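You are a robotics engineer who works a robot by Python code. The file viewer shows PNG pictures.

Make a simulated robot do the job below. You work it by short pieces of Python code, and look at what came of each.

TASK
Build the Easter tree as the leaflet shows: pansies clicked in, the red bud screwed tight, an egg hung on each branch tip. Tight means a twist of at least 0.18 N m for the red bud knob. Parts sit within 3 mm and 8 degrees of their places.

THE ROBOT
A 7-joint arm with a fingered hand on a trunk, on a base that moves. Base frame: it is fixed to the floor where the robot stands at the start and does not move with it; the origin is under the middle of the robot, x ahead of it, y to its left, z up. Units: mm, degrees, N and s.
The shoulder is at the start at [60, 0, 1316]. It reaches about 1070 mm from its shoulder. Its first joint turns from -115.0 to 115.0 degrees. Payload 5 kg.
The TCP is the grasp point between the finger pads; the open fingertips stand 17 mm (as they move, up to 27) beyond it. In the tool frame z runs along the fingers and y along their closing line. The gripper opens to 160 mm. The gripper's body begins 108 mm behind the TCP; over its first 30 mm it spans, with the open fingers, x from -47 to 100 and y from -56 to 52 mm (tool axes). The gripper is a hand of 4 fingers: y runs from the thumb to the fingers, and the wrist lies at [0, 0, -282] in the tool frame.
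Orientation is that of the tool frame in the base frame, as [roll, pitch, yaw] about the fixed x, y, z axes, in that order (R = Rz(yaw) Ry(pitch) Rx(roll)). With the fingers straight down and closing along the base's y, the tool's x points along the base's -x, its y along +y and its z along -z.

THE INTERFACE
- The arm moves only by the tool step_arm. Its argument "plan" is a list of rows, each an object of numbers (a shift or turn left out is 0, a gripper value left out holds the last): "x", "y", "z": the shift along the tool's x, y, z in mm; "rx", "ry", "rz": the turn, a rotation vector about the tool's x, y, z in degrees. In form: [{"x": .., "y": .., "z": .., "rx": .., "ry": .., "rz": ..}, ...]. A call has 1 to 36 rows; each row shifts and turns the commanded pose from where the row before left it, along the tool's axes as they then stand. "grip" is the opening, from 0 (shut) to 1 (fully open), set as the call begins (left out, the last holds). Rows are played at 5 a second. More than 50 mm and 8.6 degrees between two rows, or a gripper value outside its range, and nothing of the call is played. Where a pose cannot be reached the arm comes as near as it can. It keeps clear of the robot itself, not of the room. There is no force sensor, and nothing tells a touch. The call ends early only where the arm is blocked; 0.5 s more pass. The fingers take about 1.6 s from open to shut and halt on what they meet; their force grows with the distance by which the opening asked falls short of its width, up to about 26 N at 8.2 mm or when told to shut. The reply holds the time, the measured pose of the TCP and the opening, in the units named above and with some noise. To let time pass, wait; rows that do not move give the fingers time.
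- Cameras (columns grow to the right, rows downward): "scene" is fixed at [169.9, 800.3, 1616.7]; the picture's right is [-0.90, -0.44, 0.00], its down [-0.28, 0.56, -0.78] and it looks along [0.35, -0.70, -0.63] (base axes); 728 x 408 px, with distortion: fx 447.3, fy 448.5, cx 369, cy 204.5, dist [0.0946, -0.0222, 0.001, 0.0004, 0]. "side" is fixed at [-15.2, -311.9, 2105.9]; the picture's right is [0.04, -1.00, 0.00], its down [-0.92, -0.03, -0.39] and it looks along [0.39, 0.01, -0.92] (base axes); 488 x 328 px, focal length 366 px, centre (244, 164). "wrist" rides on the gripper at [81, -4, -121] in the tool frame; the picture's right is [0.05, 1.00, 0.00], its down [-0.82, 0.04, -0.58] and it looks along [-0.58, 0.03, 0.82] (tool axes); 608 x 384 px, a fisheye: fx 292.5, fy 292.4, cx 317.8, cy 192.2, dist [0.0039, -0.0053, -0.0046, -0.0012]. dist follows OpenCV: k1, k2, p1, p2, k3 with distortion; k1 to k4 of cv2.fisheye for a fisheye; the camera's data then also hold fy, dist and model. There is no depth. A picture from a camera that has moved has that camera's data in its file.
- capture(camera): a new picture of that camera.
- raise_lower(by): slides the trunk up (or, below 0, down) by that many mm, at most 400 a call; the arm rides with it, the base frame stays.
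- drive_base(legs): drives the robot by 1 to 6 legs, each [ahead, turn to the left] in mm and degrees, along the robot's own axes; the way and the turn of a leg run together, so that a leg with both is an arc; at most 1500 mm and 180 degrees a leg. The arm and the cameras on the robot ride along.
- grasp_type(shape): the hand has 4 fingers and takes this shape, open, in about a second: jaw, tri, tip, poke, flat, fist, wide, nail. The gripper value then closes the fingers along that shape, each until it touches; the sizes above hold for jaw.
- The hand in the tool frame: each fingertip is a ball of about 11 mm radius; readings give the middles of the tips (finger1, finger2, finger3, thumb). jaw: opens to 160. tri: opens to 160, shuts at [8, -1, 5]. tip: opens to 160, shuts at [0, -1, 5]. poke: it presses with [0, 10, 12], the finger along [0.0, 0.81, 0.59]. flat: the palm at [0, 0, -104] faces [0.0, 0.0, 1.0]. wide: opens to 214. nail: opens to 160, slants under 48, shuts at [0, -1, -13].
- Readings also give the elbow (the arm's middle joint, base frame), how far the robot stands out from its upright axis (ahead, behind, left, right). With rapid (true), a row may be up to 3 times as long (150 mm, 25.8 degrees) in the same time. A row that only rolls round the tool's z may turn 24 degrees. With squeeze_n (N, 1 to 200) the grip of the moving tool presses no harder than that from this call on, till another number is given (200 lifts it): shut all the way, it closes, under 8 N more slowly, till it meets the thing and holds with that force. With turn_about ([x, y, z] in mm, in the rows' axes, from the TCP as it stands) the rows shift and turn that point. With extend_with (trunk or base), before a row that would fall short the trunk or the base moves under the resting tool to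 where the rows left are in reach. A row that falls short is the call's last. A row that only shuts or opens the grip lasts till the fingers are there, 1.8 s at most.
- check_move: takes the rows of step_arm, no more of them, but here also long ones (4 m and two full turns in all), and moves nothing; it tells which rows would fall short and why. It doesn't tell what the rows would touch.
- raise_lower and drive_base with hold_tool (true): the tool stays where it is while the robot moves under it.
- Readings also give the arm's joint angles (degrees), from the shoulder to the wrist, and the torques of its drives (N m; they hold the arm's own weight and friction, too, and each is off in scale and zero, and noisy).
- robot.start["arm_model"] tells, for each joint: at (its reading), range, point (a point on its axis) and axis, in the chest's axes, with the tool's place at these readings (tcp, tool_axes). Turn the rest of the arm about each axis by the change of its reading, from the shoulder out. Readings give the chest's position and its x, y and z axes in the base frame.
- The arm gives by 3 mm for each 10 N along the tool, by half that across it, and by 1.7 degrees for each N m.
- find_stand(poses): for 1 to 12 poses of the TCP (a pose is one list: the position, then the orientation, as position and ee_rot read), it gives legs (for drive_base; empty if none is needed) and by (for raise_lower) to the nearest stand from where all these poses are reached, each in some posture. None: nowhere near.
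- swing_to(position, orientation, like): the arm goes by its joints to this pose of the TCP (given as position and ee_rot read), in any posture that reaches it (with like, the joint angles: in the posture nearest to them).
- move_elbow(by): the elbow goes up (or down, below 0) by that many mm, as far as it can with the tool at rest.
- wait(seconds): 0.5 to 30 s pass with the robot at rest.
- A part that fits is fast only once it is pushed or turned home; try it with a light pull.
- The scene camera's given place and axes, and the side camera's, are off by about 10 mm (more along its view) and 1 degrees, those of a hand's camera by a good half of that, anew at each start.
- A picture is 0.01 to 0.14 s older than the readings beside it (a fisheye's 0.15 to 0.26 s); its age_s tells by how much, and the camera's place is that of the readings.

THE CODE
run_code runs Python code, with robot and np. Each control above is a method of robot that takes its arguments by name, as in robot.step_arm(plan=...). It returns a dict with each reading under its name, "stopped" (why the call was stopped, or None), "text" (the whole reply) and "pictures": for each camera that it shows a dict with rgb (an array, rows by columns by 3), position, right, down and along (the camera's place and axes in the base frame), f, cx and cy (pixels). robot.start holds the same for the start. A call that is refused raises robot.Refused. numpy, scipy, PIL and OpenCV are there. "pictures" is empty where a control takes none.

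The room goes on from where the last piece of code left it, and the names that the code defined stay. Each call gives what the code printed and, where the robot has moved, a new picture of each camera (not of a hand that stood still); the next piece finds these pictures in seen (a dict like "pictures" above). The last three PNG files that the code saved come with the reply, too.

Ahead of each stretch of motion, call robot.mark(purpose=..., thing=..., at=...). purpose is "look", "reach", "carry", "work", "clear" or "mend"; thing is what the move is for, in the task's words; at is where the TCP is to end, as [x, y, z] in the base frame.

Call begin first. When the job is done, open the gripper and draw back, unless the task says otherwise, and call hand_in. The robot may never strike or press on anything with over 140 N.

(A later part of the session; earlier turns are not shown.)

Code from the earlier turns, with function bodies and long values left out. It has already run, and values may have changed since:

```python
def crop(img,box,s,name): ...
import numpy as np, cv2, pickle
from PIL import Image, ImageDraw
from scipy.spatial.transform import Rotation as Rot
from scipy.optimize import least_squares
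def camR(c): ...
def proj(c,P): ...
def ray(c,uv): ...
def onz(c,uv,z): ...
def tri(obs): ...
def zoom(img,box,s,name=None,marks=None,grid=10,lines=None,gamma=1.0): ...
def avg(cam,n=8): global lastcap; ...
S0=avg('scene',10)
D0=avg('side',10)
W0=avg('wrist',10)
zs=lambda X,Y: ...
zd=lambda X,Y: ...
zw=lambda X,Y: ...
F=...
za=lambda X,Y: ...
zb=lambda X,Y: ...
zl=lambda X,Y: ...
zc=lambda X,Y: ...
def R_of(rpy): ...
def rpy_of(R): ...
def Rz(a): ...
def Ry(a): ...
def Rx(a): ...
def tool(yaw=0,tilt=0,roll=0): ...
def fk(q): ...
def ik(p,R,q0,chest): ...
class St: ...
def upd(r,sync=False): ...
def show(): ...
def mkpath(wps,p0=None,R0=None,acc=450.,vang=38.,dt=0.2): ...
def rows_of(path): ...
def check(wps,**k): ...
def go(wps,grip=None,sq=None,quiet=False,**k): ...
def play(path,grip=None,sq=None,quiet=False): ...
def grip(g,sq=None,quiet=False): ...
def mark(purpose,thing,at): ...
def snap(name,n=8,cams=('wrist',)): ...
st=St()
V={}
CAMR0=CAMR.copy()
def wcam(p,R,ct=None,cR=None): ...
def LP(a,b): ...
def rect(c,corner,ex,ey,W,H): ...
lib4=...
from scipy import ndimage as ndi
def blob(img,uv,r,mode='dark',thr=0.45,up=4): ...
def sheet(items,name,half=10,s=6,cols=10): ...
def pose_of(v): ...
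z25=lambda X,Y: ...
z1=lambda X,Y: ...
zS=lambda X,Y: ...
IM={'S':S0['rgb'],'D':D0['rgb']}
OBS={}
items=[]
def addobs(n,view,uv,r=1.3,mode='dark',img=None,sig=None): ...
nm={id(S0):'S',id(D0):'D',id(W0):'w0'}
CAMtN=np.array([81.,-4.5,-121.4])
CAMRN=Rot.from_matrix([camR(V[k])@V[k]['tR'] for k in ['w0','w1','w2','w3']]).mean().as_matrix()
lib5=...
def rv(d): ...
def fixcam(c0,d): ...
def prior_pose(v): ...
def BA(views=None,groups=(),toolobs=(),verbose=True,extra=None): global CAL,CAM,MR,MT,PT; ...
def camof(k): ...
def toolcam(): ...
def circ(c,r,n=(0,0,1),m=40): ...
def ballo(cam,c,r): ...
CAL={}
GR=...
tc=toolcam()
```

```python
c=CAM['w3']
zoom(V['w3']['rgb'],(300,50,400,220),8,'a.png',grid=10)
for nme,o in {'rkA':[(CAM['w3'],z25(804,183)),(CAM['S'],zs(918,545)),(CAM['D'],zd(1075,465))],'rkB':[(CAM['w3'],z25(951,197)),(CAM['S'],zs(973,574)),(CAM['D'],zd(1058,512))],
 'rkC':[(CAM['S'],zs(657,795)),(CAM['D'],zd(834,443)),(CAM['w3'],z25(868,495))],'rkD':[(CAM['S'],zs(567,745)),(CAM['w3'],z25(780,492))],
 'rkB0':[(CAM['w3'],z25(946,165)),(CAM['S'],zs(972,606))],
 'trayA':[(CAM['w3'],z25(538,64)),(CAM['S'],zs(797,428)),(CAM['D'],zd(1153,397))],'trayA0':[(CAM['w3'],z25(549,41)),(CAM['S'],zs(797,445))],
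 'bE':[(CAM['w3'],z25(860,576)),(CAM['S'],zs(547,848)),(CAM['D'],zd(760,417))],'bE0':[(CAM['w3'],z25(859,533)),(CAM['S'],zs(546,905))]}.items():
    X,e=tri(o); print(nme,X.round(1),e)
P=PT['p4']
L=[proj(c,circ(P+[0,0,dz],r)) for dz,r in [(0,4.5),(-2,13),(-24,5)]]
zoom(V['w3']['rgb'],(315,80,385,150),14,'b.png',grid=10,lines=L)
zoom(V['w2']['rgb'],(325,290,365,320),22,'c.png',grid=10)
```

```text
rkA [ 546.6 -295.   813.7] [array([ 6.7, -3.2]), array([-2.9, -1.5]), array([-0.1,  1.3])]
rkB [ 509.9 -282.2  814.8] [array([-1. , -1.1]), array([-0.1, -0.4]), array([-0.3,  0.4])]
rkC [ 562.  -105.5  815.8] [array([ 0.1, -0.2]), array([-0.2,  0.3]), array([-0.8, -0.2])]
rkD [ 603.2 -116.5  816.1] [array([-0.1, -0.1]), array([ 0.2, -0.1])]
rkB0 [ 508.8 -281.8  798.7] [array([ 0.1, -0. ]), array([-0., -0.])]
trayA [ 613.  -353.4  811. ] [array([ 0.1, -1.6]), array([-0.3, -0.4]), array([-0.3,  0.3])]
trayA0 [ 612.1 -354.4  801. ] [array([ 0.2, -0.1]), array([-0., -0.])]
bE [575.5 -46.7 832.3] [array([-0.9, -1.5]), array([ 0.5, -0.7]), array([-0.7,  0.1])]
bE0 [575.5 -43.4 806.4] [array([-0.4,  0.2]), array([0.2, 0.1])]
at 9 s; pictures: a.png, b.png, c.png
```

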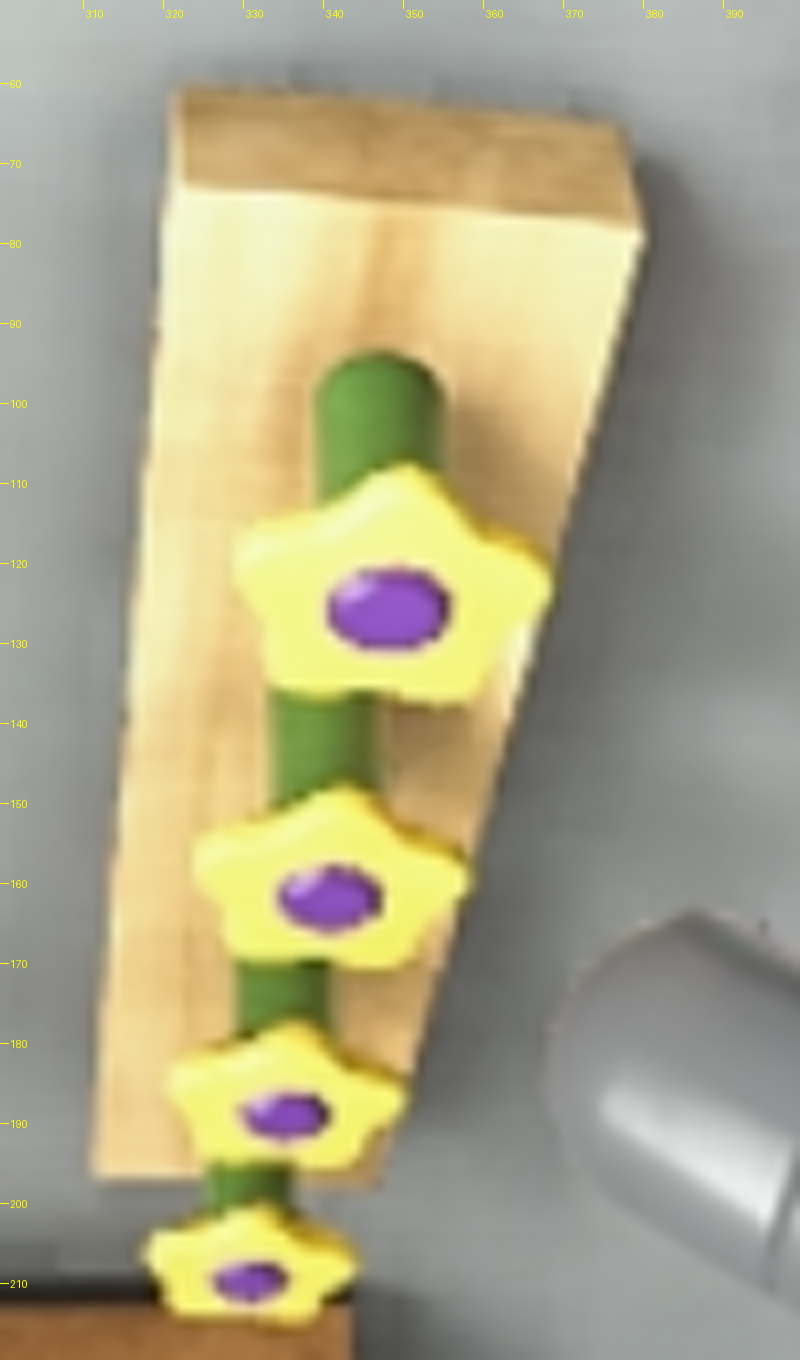

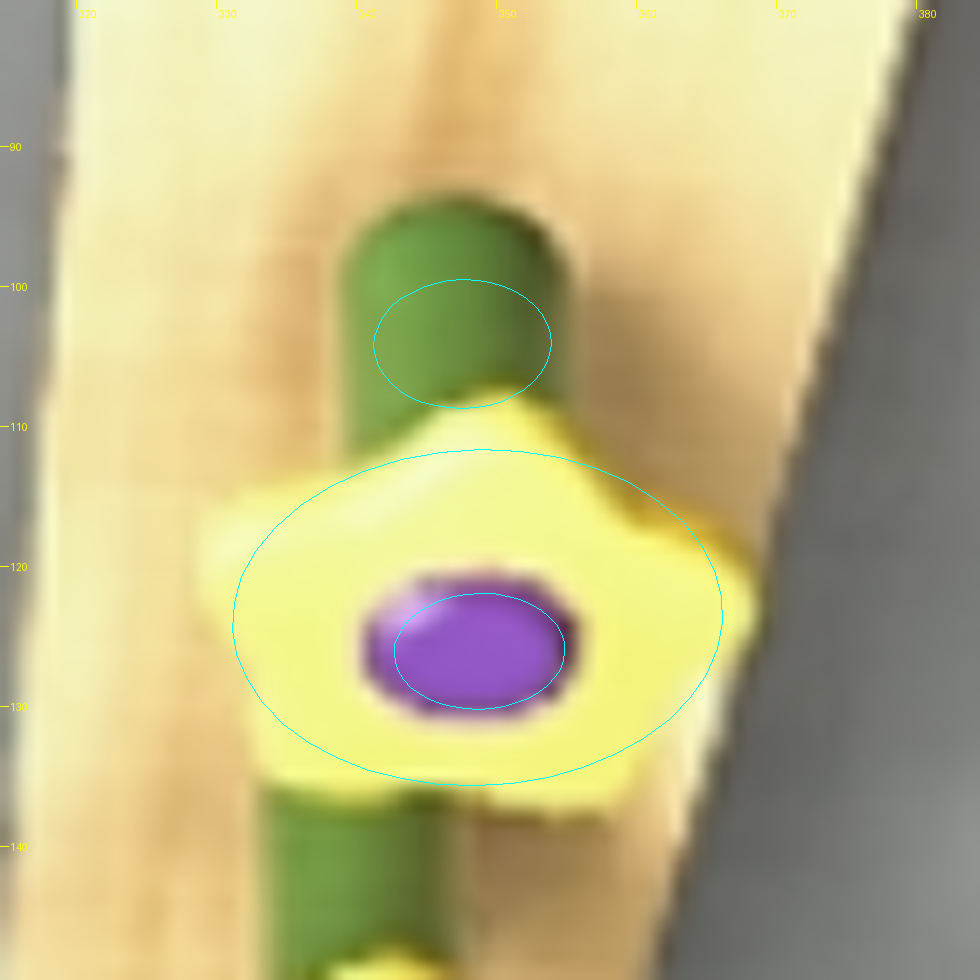

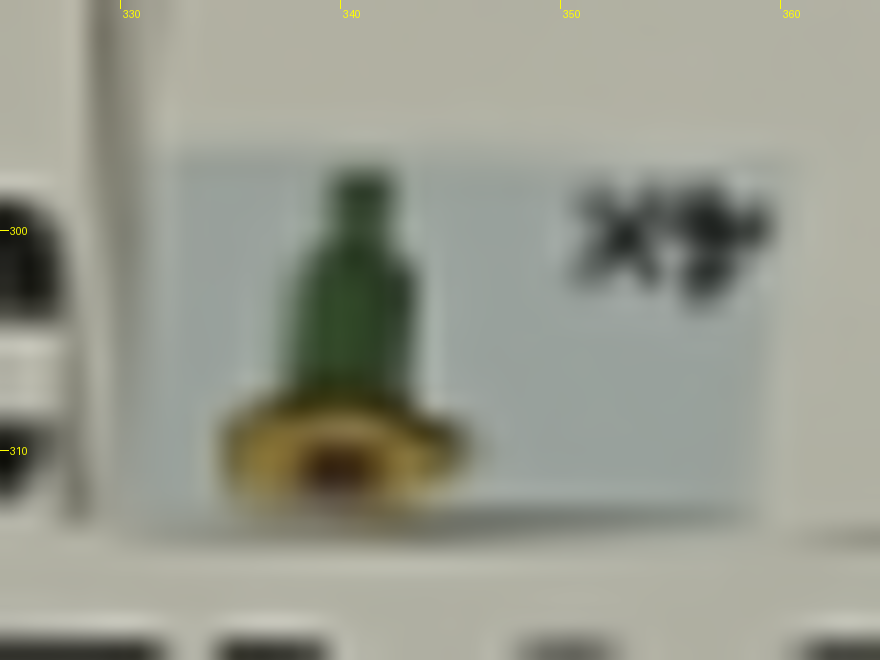

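```python
tc=toolcam()
def onplane(c,uv,n,d):
    r=ray(c,uv); n=np.array(n,float); p=np.array(c['position'],float); return p+r*(d-n@p)/(n@r)
for nme,XY,x in [('f DIP 47',(1089,473),10),('f PIP 47',(1228,624),11),('t DIP 47',(546,450),13),('t PIP 47',(346,573),15),('f DIP 160',(1245,502),10),('f PIP 160',(1283,645),11),('t DIP 160',(345,443),13),('t PIP 160',(323,575),15)]:
    print(nme,onplane(tc,z25(*XY),(1,0,0),x).round(1))
zoom(V['w3']['rgb'],(180,140,520,290),4.5,'a.png',grid=20,lines=[ballo(tc,t,11) for t in V['w3']['tips']])
T=[V['w3']['tp']+V['w3']['tR']@t for t in V['w3']['tips']]
zoom(V['w3_scene']['rgb'],(385,95,470,170),14,'b.png',lines=[ballo(CAM['S'],t,11) for t in T])
zoom(V['w3_side']['rgb'],(220,110,300,190),12,'c.png',lines=[ballo(CAM['D'],t,11) for t in T])
```

```text
f DIP 47 [10.  55.2 -7.1]
f PIP 47 [ 11.   66.1 -49.7]
t DIP 47 [ 13.  -46.5 -14.3]
t PIP 47 [ 15.  -67.2 -52. ]
f DIP 160 [ 10.   90.1 -14. ]
f PIP 160 [ 11.   75.1 -54.8]
t DIP 160 [ 13.  -88.8 -15.2]
t PIP 160 [ 15.  -70.9 -53. ]
at 9 s; pictures: a.png, b.png, c.png
```

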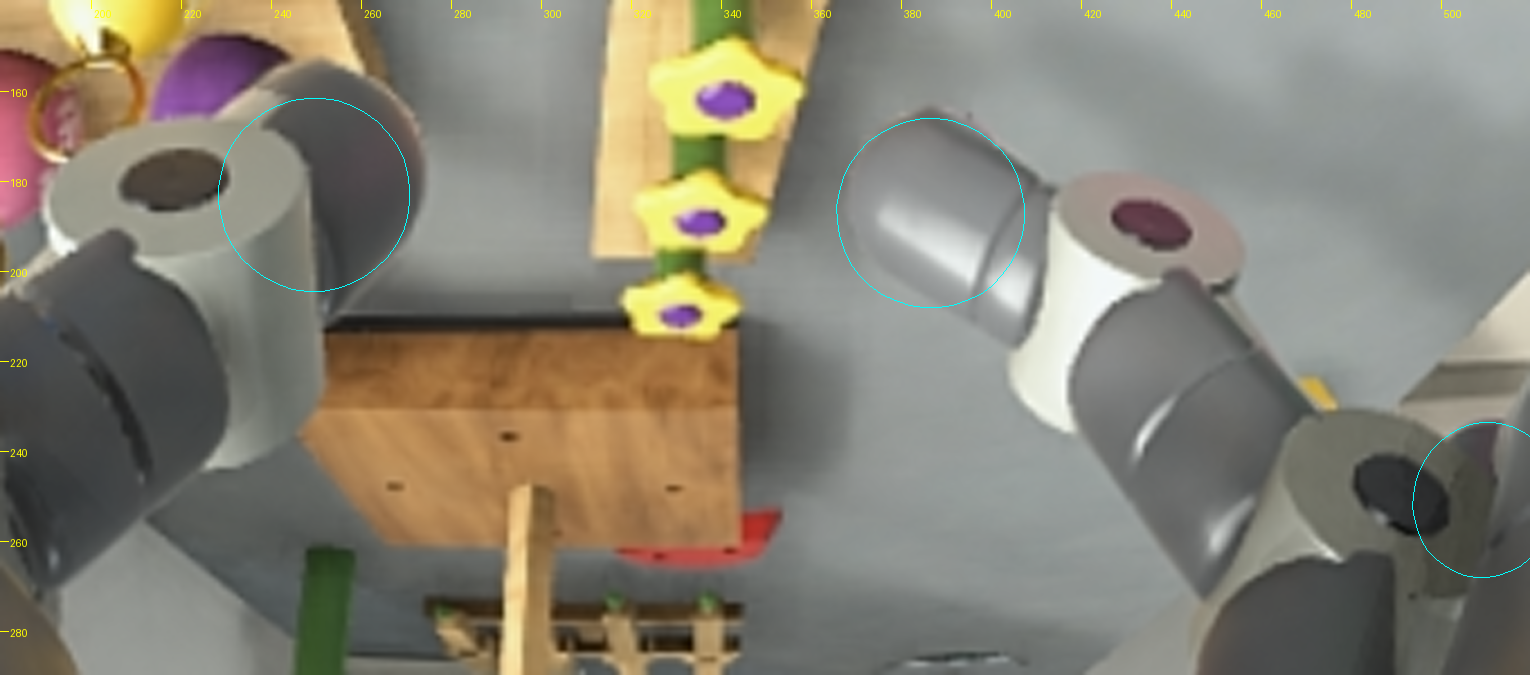

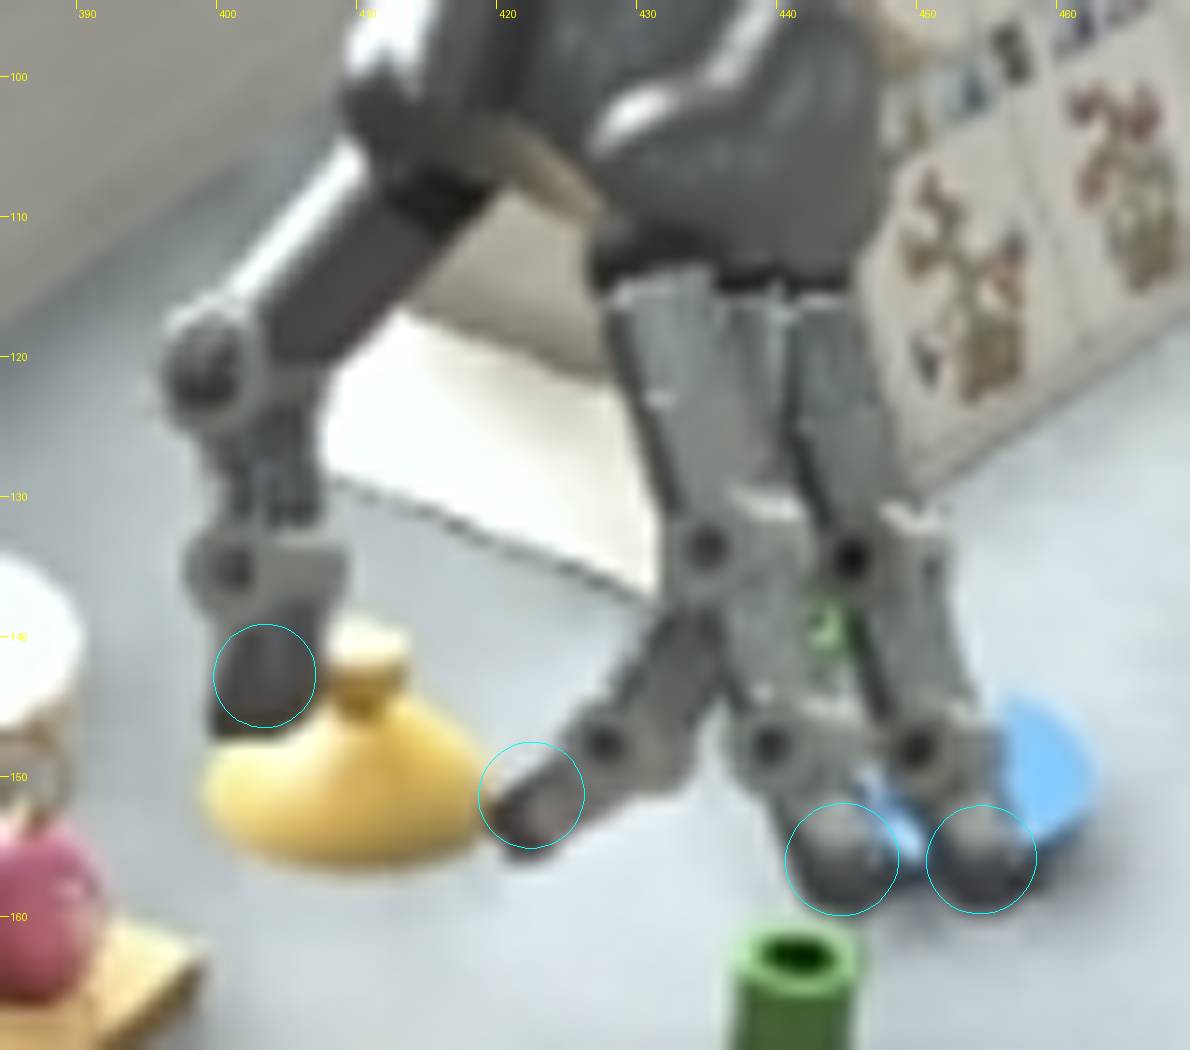

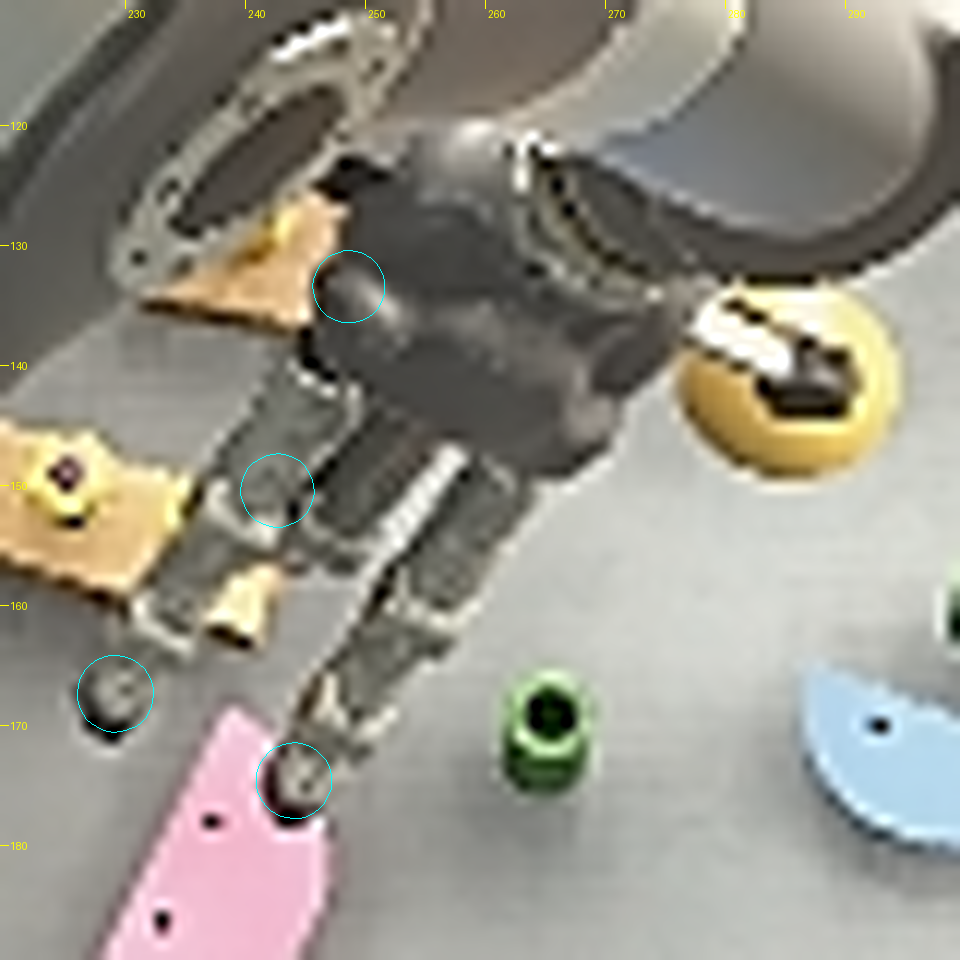

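```python
tc=toolcam()
TOB=[(V['w3']['tips'][i],proj(tc,V['w3']['tips'][i])[0]+np.array([0.7,-2.5]),2.0) for i in (1,3)]
BA(groups=GR,toolobs=TOB,verbose=False)
print({n:PT[n].round(1) for n in ['p4','hE','top']})
# petal directions
c=CAM['w3']; z8=lambda X,Y:(300+(X+.5)/8-.5,50+(Y+.5)/8-.5)
for n,pts in [('p4',[(407,466),(552,588),(236,545)]),('p3',[(345,789),(471,880),(195,852)]),('p2',[(297,1024),(406,1100),(167,1080)]),('p1',[(258,1208),(360,1266),(145,1252)])]:
    o=[]
    for XY in pts:
        d=onz(c,z8(*XY),PT[n][2]-3.5)-PT[n]; o.append((round(np.degrees(np.arctan2(d[1],d[0]))%72,1),round(np.hypot(*d[:2]),1)))
    print(n,o)
Rg=tool(91.7,15); G=PT['p4']+[0,0,-3.0]-5*Rg[:,2]
ph=G+[0,0,28]
mark('reach','pansy',G)
go([(ph,Rg,150)],grip=0.29)
c=snap('w4',10)
cm=camof('w4'); tc=toolcam()
zoom(c['rgb'],(180,20,500,300),4,'a.png',grid=20,marks=proj(cm,[PT[n] for n in ['p1','p2','p3','p4','hE','hN','hS','hW','pk1','pk2']]),lines=[ballo(tc,c['tips'][1],11),ballo(tc,c['tips'][3],13)])
```

```text
cost 19.8 n 150 mount [  81.19   -6.49 -120.38] [ 0.27  0.5  -0.68] sd [0.63 0.71 1.06 0.09 0.08 0.09]
{'p4': array([ 537.2, -264.5,  846.7]), 'hE': array([653.6, -33.5, 835.8]), 'top': array([ 661.2,   16. , 1094. ])}
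p4 [(np.float64(40.7), np.float64(15.4)), (np.float64(24.9), np.float64(14.9)), (np.float64(41.2), np.float64(15.4))]
p3 [(np.float64(40.3), np.float64(14.7)), (np.float64(21.4), np.float64(15.0)), (np.float64(46.9), np.float64(15.5))]
p2 [(np.float64(40.4), np.float64(15.2)), (np.float64(17.0), np.float64(14.8)), (np.float64(52.1), np.float64(15.3))]
p1 [(np.float64(40.3), np.float64(14.6)), (np.float64(15.5), np.float64(15.5)), (np.float64(56.0), np.float64(15.2))]
t 10.7 stopped None pos [538.1, -264.1, 875.0] cmd [ 537.2 -265.8  876.6] dp [ 0.9  1.7 -1.6] drot [-0.31  0.18  0.25]
  open 46.3 tip tips [[29.7, 116.5, -8.5], [1.0, 34.2, 5.8], [-29.2, 122.1, -12.1], [-0.2, -36.7, 4.3]]
  q [40.7, 56.6, 1.6, 101.0, 7.6, 39.0, 112.8] tau [1.62, -41.99, 2.65, -4.28, 0.14, 0.65, 0.17] elbow [395.2, -221.8, 1497.1] chest [69.4, -0.3, 1316.1]
at 11 s; pictures: scene, wrist, side, a.png
```

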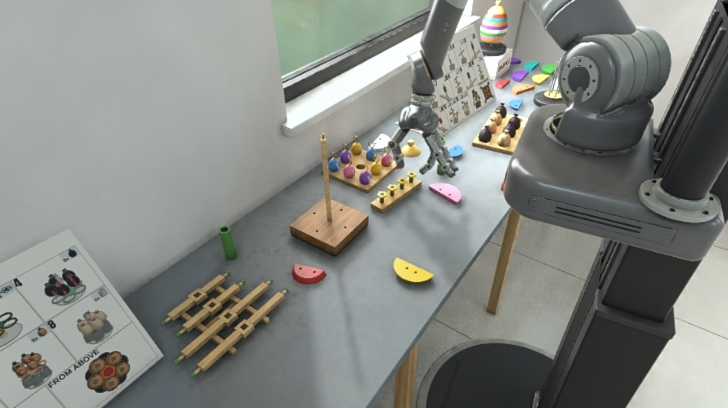

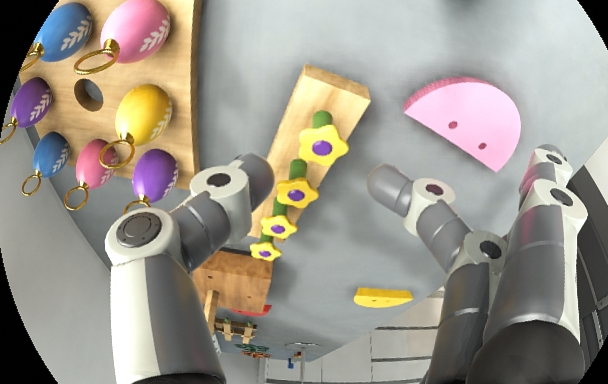

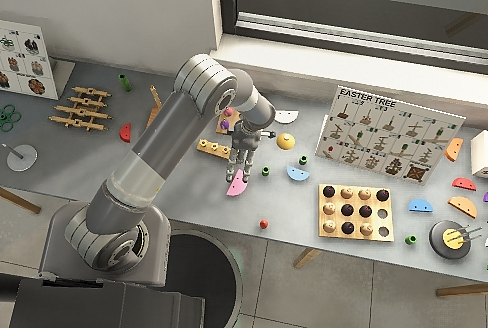

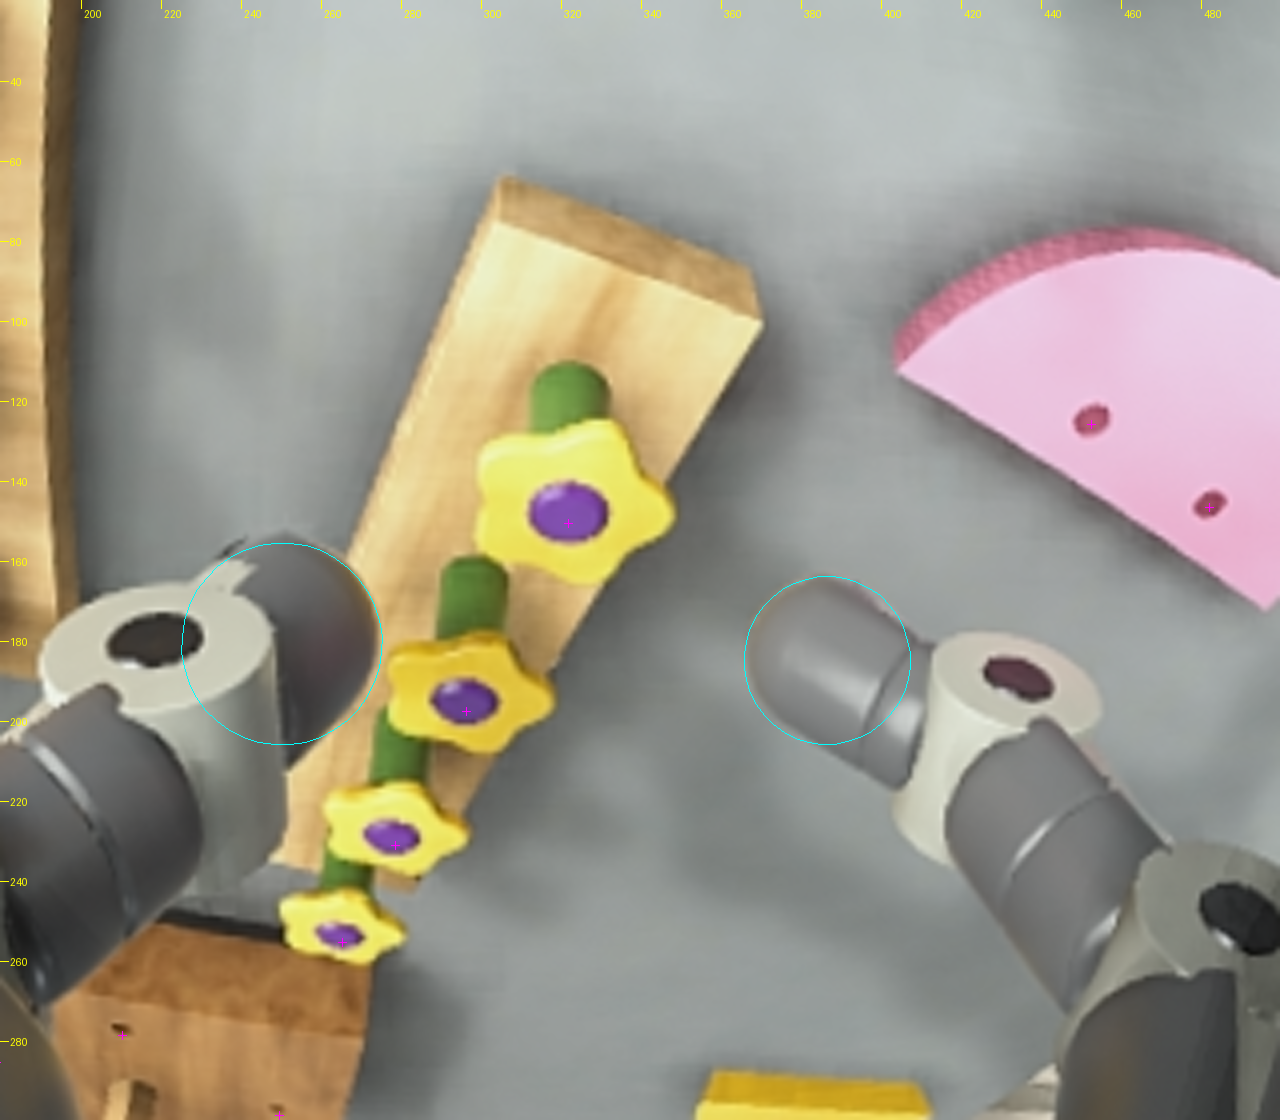

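```python
SPEC={'h':(3.2,'dark',0.3),'pk':(3,'dark',0.3),'bl':(3,'dark',0.3),'wh':(3,'dark',0.3),'rd':(3,'dark',0.3),'ye':(3,'dark',0.3),'p':(5.5,'purple',0.7)}
def auto(view,names,show_=None,rad=None,mode=None,sig=None):
    global items
    IM[view]=V[view]['rgb']; c=camof(view); items=[]
    for n in names:
        sp=SPEC.get(n[:2],SPEC.get(n[:1]))
        if n[0] in 'ABCD': sp=(6.5,'dark',0.5) if n[1]=='0' else (4.5,'green',0.5)
        if n[0]=='s': sp=(8.5,'dark',0.5)
        r=(rad or sp[0])*292.5/np.linalg.norm(PT[n]-c['position'])
        addobs(n,view,proj(c,PT[n])[0],max(r,1.3),mode or sp[1],sig=sig or sp[2])
    if show_: sheet(items,show_,half=12,s=6,cols=10)
auto('w4',['p1','p2','p3','p4','pk1','pk2','hE','hS'],'b.png')
BA(groups=GR,toolobs=TOB)
print({n:PT[n].round(1) for n in ['p4','p3','hE','hS','top']})
print('true pose - cmd',(CAL['pose']['w4'][0]-st.cp).round(2),np.degrees(Rot.from_matrix(CAL['pose']['w4'][1]@st.cR.T).as_rotvec()).round(2))
def head(P,a0,dz):
    t=np.radians(np.linspace(0,360,91)); r=13.5+1.5*np.cos(5*(t-np.radians(a0)))
    return np.c_[P[0]+r*np.cos(t),P[1]+r*np.sin(t),np.full(91,P[2]+dz)]
P=PT['p4']; ims=[]
for k in ('w3','w4'):
    c=CAM[k]; u,v=proj(c,P)[0]
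    ims.append(zoom(V[k]['rgb'],(u-32,v-45,u+32,v+25),11,lines=[proj(c,head(P,253.7,-1.5)),proj(c,head(P,253.7,-5.5)),proj(c,circ(P+[0,0,-29.5],6.5))]))
o=Image.new('RGB',(1420,780)); o.paste(ims[0],(0,0)); o.paste(ims[1],(710,0)); o.save('a.png')
```

```text
cost 23.9 n 166 mount [  81.02   -6.38 -120.37] [ 0.34  0.51 -0.69] sd [0.59 0.68 1.02 0.08 0.08 0.09]
S [ -4.91  -0.56 -10.27  -0.56  -0.52  -0.7 ] D [-11.2   -9.09  11.79   0.25   0.86   0.1 ]
w0 [ 0.13  0.12 -0.13  0.07 -0.   -0.03]
w1 [-0.26 -0.08 -0.04 -0.01 -0.03  0.04]
w2 [ 0.17  0.06  0.05 -0.06  0.04  0.07]
w3 [ 0.05 -0.34 -0.31 -0.06  0.08 -0.17]
w4 [-0.06  0.26  0.43  0.06 -0.05  0.09]
{'p4': array([ 537.2, -264.9,  846.1]), 'p3': array([ 550.1, -221.3,  846.1]), 'hE': array([654.3, -33.8, 834.7]), 'hS': array([610. ,  25.7, 834.7]), 'top': array([ 662. ,   15.9, 1093.1])}
true pose - cmd [-0.17  1.36 -0.37] [-0.14  0.04  0.28]
at 11 s; pictures: b.png, a.png
```

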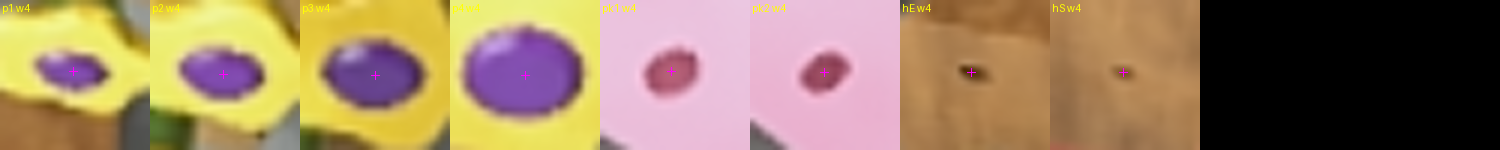

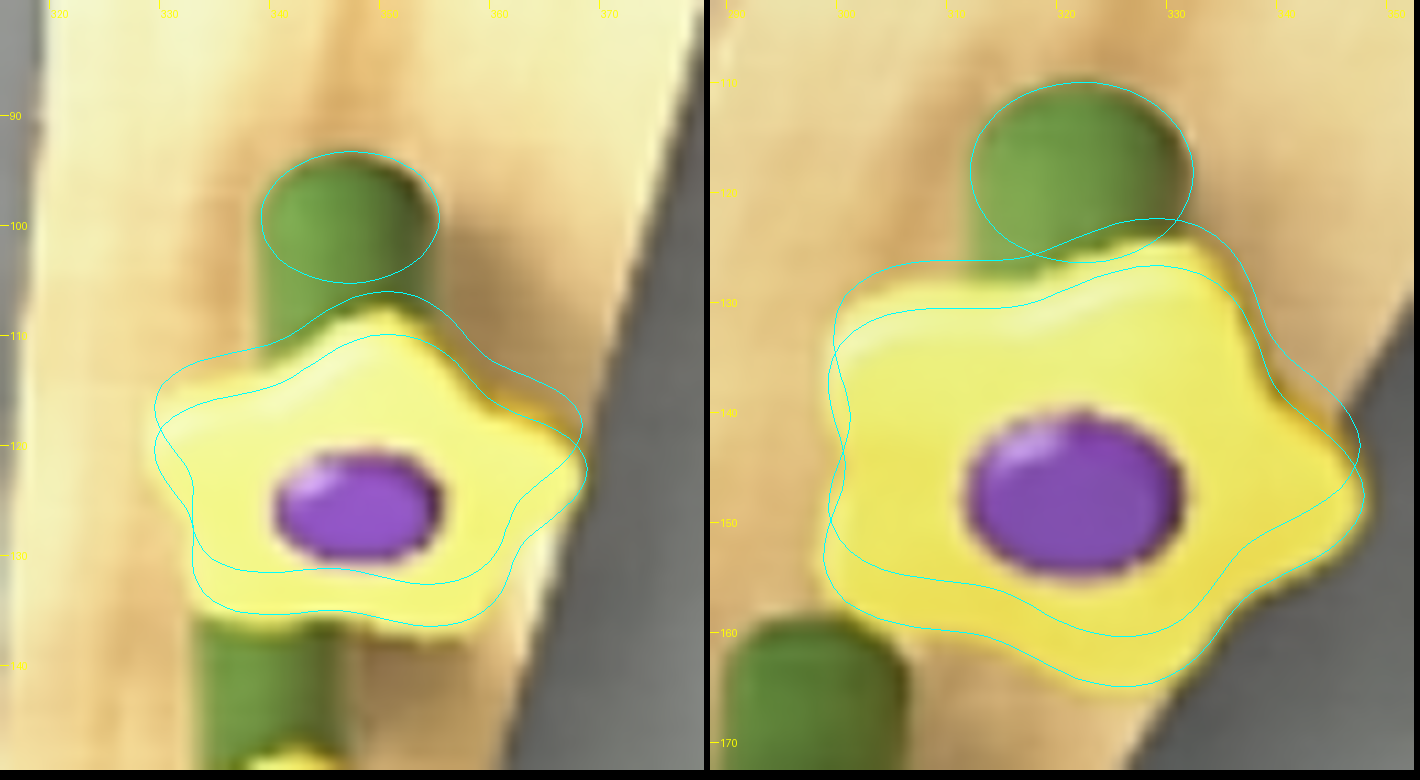

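```python
def resync(k,g=0.8):
    p,R=CAL['pose'][k] if k in CAL['pose'] else prior_pose(V[k])
    st.cp=st.cp+g*(p-st.cp); st.cR=Rot.from_rotvec(g*Rot.from_matrix(R@st.cR.T).as_rotvec()).as_matrix()@st.cR
resync('w4')
G=PT['p4']+[0,0,-2.3]-5*Rg[:,2]+1.0*Rg[:,1]
go([(G,Rg,60)])
c=snap('w5',8); auto('w5',['p2','p3','p4','pk1','pk2'],'b.png'); BA(groups=GR,toolobs=TOB,verbose=False)
p,R=CAL['pose']['w5']; print('head in tool',(R.T@(PT['p4']+[0,0,-2.3]-p)).round(2),'true-cmd',(p-st.cp).round(2))
tc=toolcam()
zoom(c['rgb'],(210,110,430,260),6,'a.png',grid=20,lines=[ballo(tc,c['tips'][1],11),ballo(tc,c['tips'][3],13)])
```

```text
t 11.8 stopped None pos [536.2, -267.2, 849.5] cmd [ 536.3 -266.2  848.7] dp [-0.1 -1.   0.8] drot [ 0.1  -0.09 -0.23]
  open 46.3 tip tips [[30.1, 125.0, -15.6], [1.0, 34.2, 5.8], [-29.2, 122.1, -12.1], [-0.2, -36.7, 4.3]]
  q [41.4, 60.1, 1.9, 99.2, 8.8, 37.2, 112.2] tau [1.7, -42.31, 2.53, -3.99, -0.02, 0.65, 0.16] elbow [395.4, -232.5, 1473.9] chest [69.0, -0.6, 1316.2]
cost 29.9 n 176 mount [  80.67   -6.51 -120.34] [ 0.36  0.51 -0.67] sd [0.58 0.67 1.01 0.08 0.08 0.09]
head in tool [ 1.13 -1.79  4.97] true-cmd [-0.42  0.64  0.37]
at 12 s; pictures: scene, wrist, side, b.png, a.png
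```

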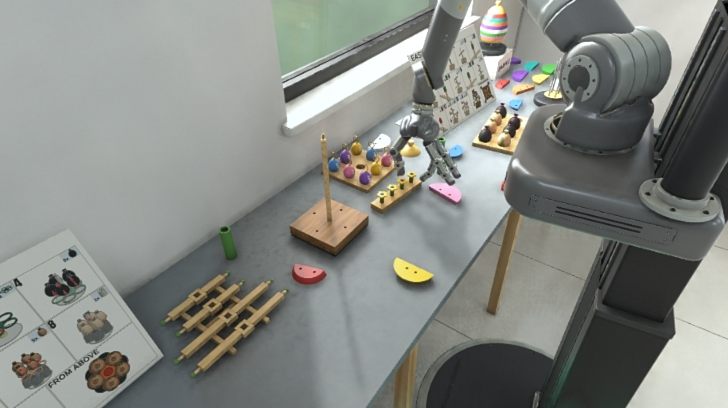

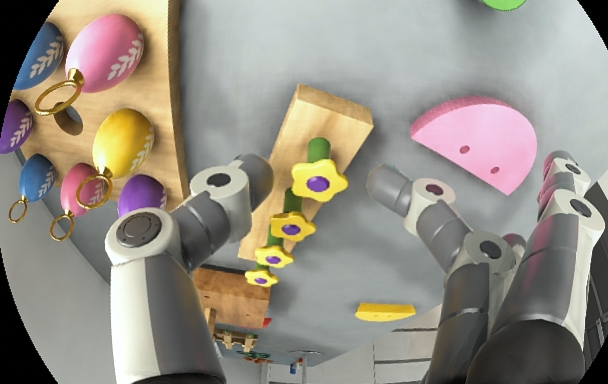

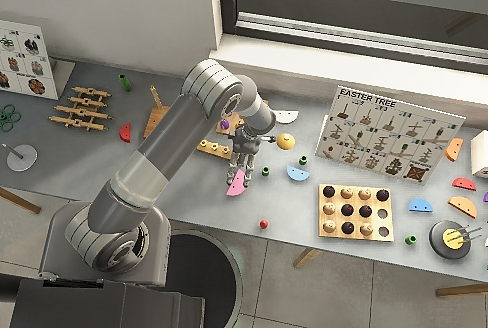

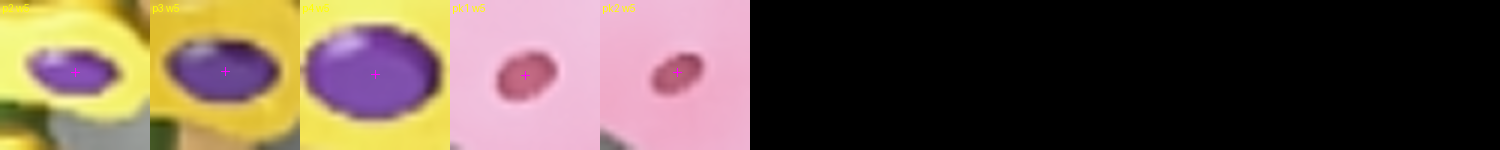

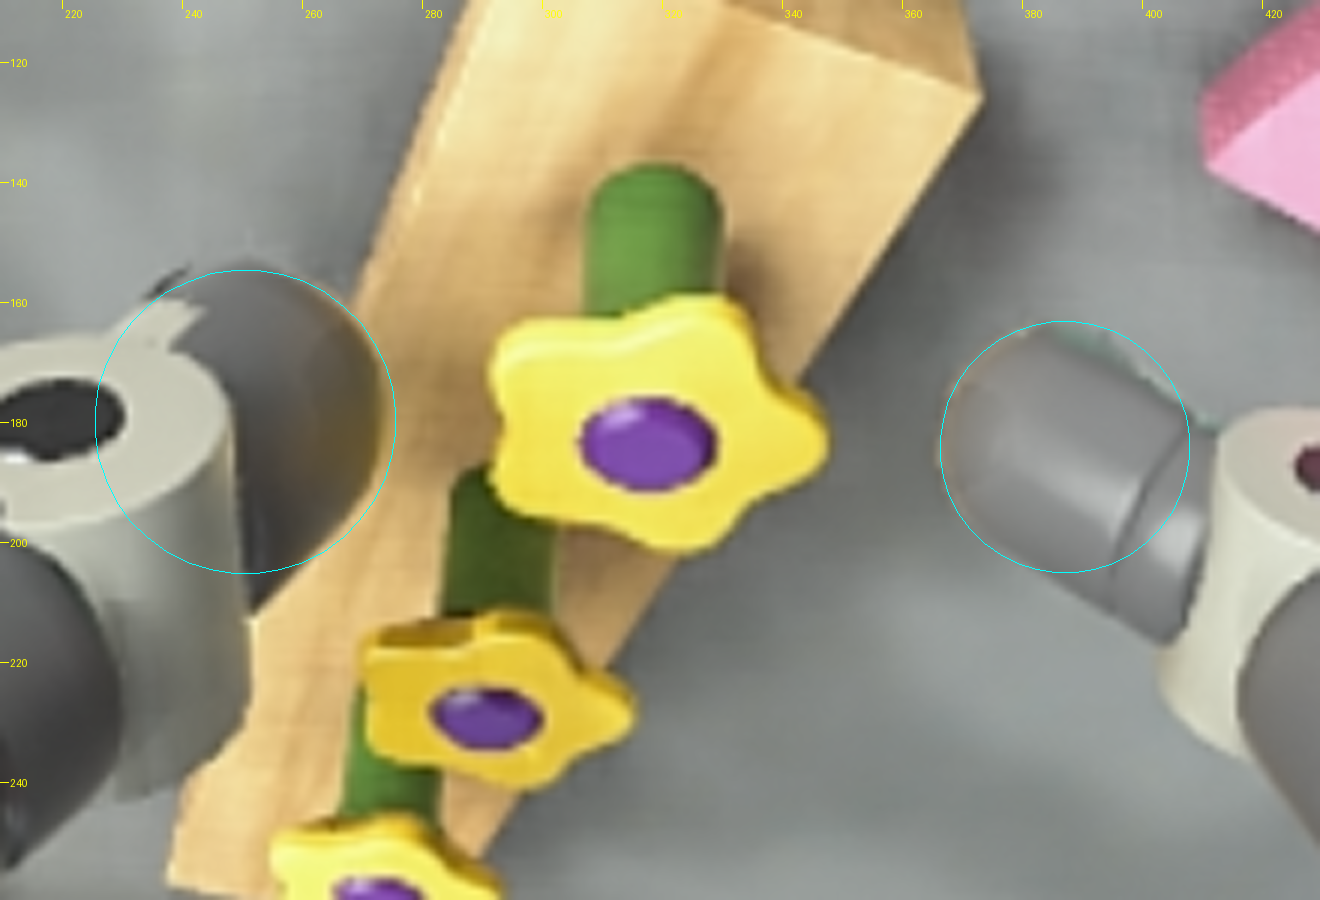

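```python
grip(0.0,sq=14)
c=snap('w6',8); tc=toolcam()
zoom(c['rgb'],(210,110,430,260),6,'a.png',grid=20,lines=[ballo(tc,c['tips'][1],11),ballo(tc,c['tips'][3],13)])
```

```text
t 13.5 stopped None pos [536.4, -266.9, 849.4] cmd [ 536.3 -266.2  848.7] dp [ 0.1 -0.7  0.7] drot [ 0.1  -0.09 -0.23]
  open 23.1 tip tips [[29.2, 112.4, -6.0], [0.5, 20.1, 5.8], [-29.9, 106.2, 0.0], [-0.3, -23.2, 4.3]]
  q [41.3, 60.1, 1.9, 99.2, 8.8, 37.2, 112.2] tau [1.73, -41.71, 3.27, -4.09, 0.03, 0.56, 0.09] elbow [395.4, -232.5, 1473.9] chest [69.2, -0.5, 1316.1]
at 14 s; pictures: scene, wrist, side, a.png
```

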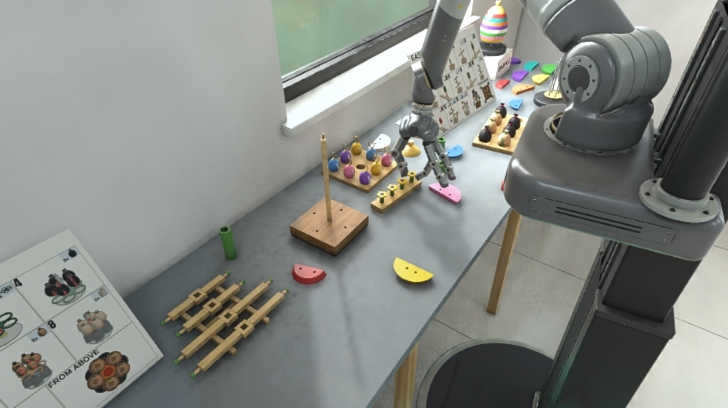

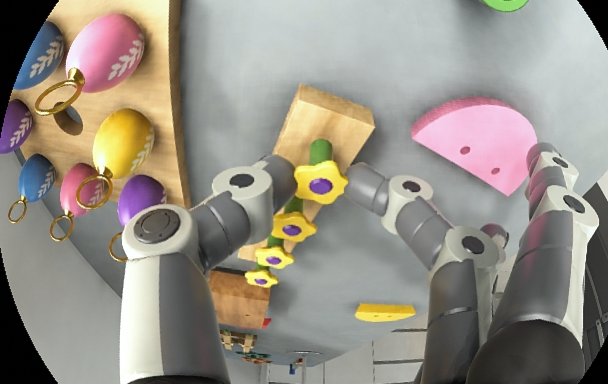

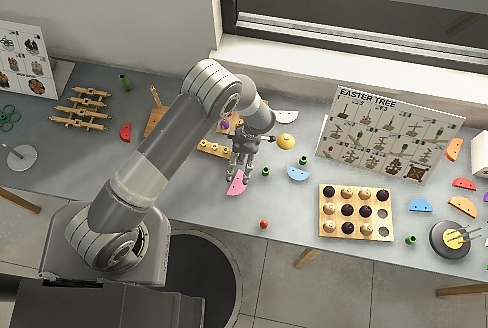

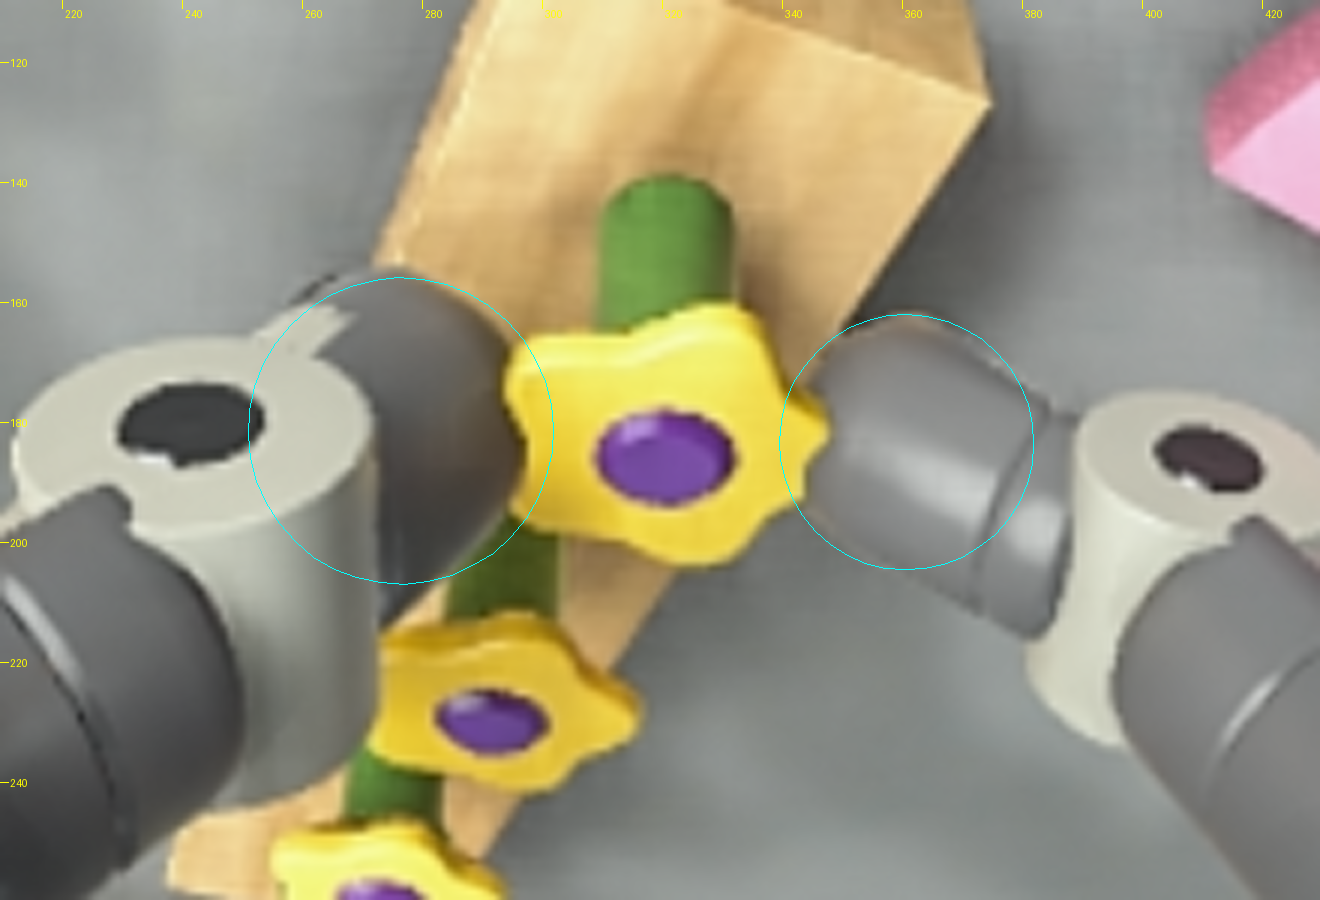

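```python
resync('w5')
Rq=tool(81.6,15); H=PT['hE']+[0,0,56]-5*Rq[:,2]
mark('carry','pansy',PT['hE']+[0,0,32])
go([(st.cp+[0,0,22],None,60,3),(st.cp+[0,0,62],None,150,30),(H+[-10,-25,12],Rq,200,25),(H,Rq,100)])
c=snap('w7',10,cams=('wrist','scene')); tc=toolcam(); cm=camof('w7')
zoom(c['rgb'],(200,90,440,270),6,'a.png',grid=20,marks=proj(cm,[PT[n] for n in ['hE','hN','hS','hW']]))
zoom(V['w7_scene']['rgb'],(290,150,390,250),10,'b.png')
```

```text
t 16.4 stopped None pos [656.0, -36.7, 894.1] cmd [654.4 -35.6 895.6] dp [ 1.6 -1.1 -1.5] drot [ 0.27 -0.23  0.15]
  open 23.1 tip tips [[29.3, 95.3, 3.3], [0.5, 20.1, 5.8], [-29.8, 99.8, 3.0], [-0.3, -23.2, 4.3]]
  q [15.0, 53.8, 3.5, 103.1, 20.2, 31.3, 141.8] tau [1.49, -41.95, 4.14, -4.5, 0.22, 0.43, 0.1] elbow [453.4, -85.6, 1513.1] chest [70.5, -0.6, 1315.8]
at 16 s; pictures: scene, wrist, side, a.png, b.png
```

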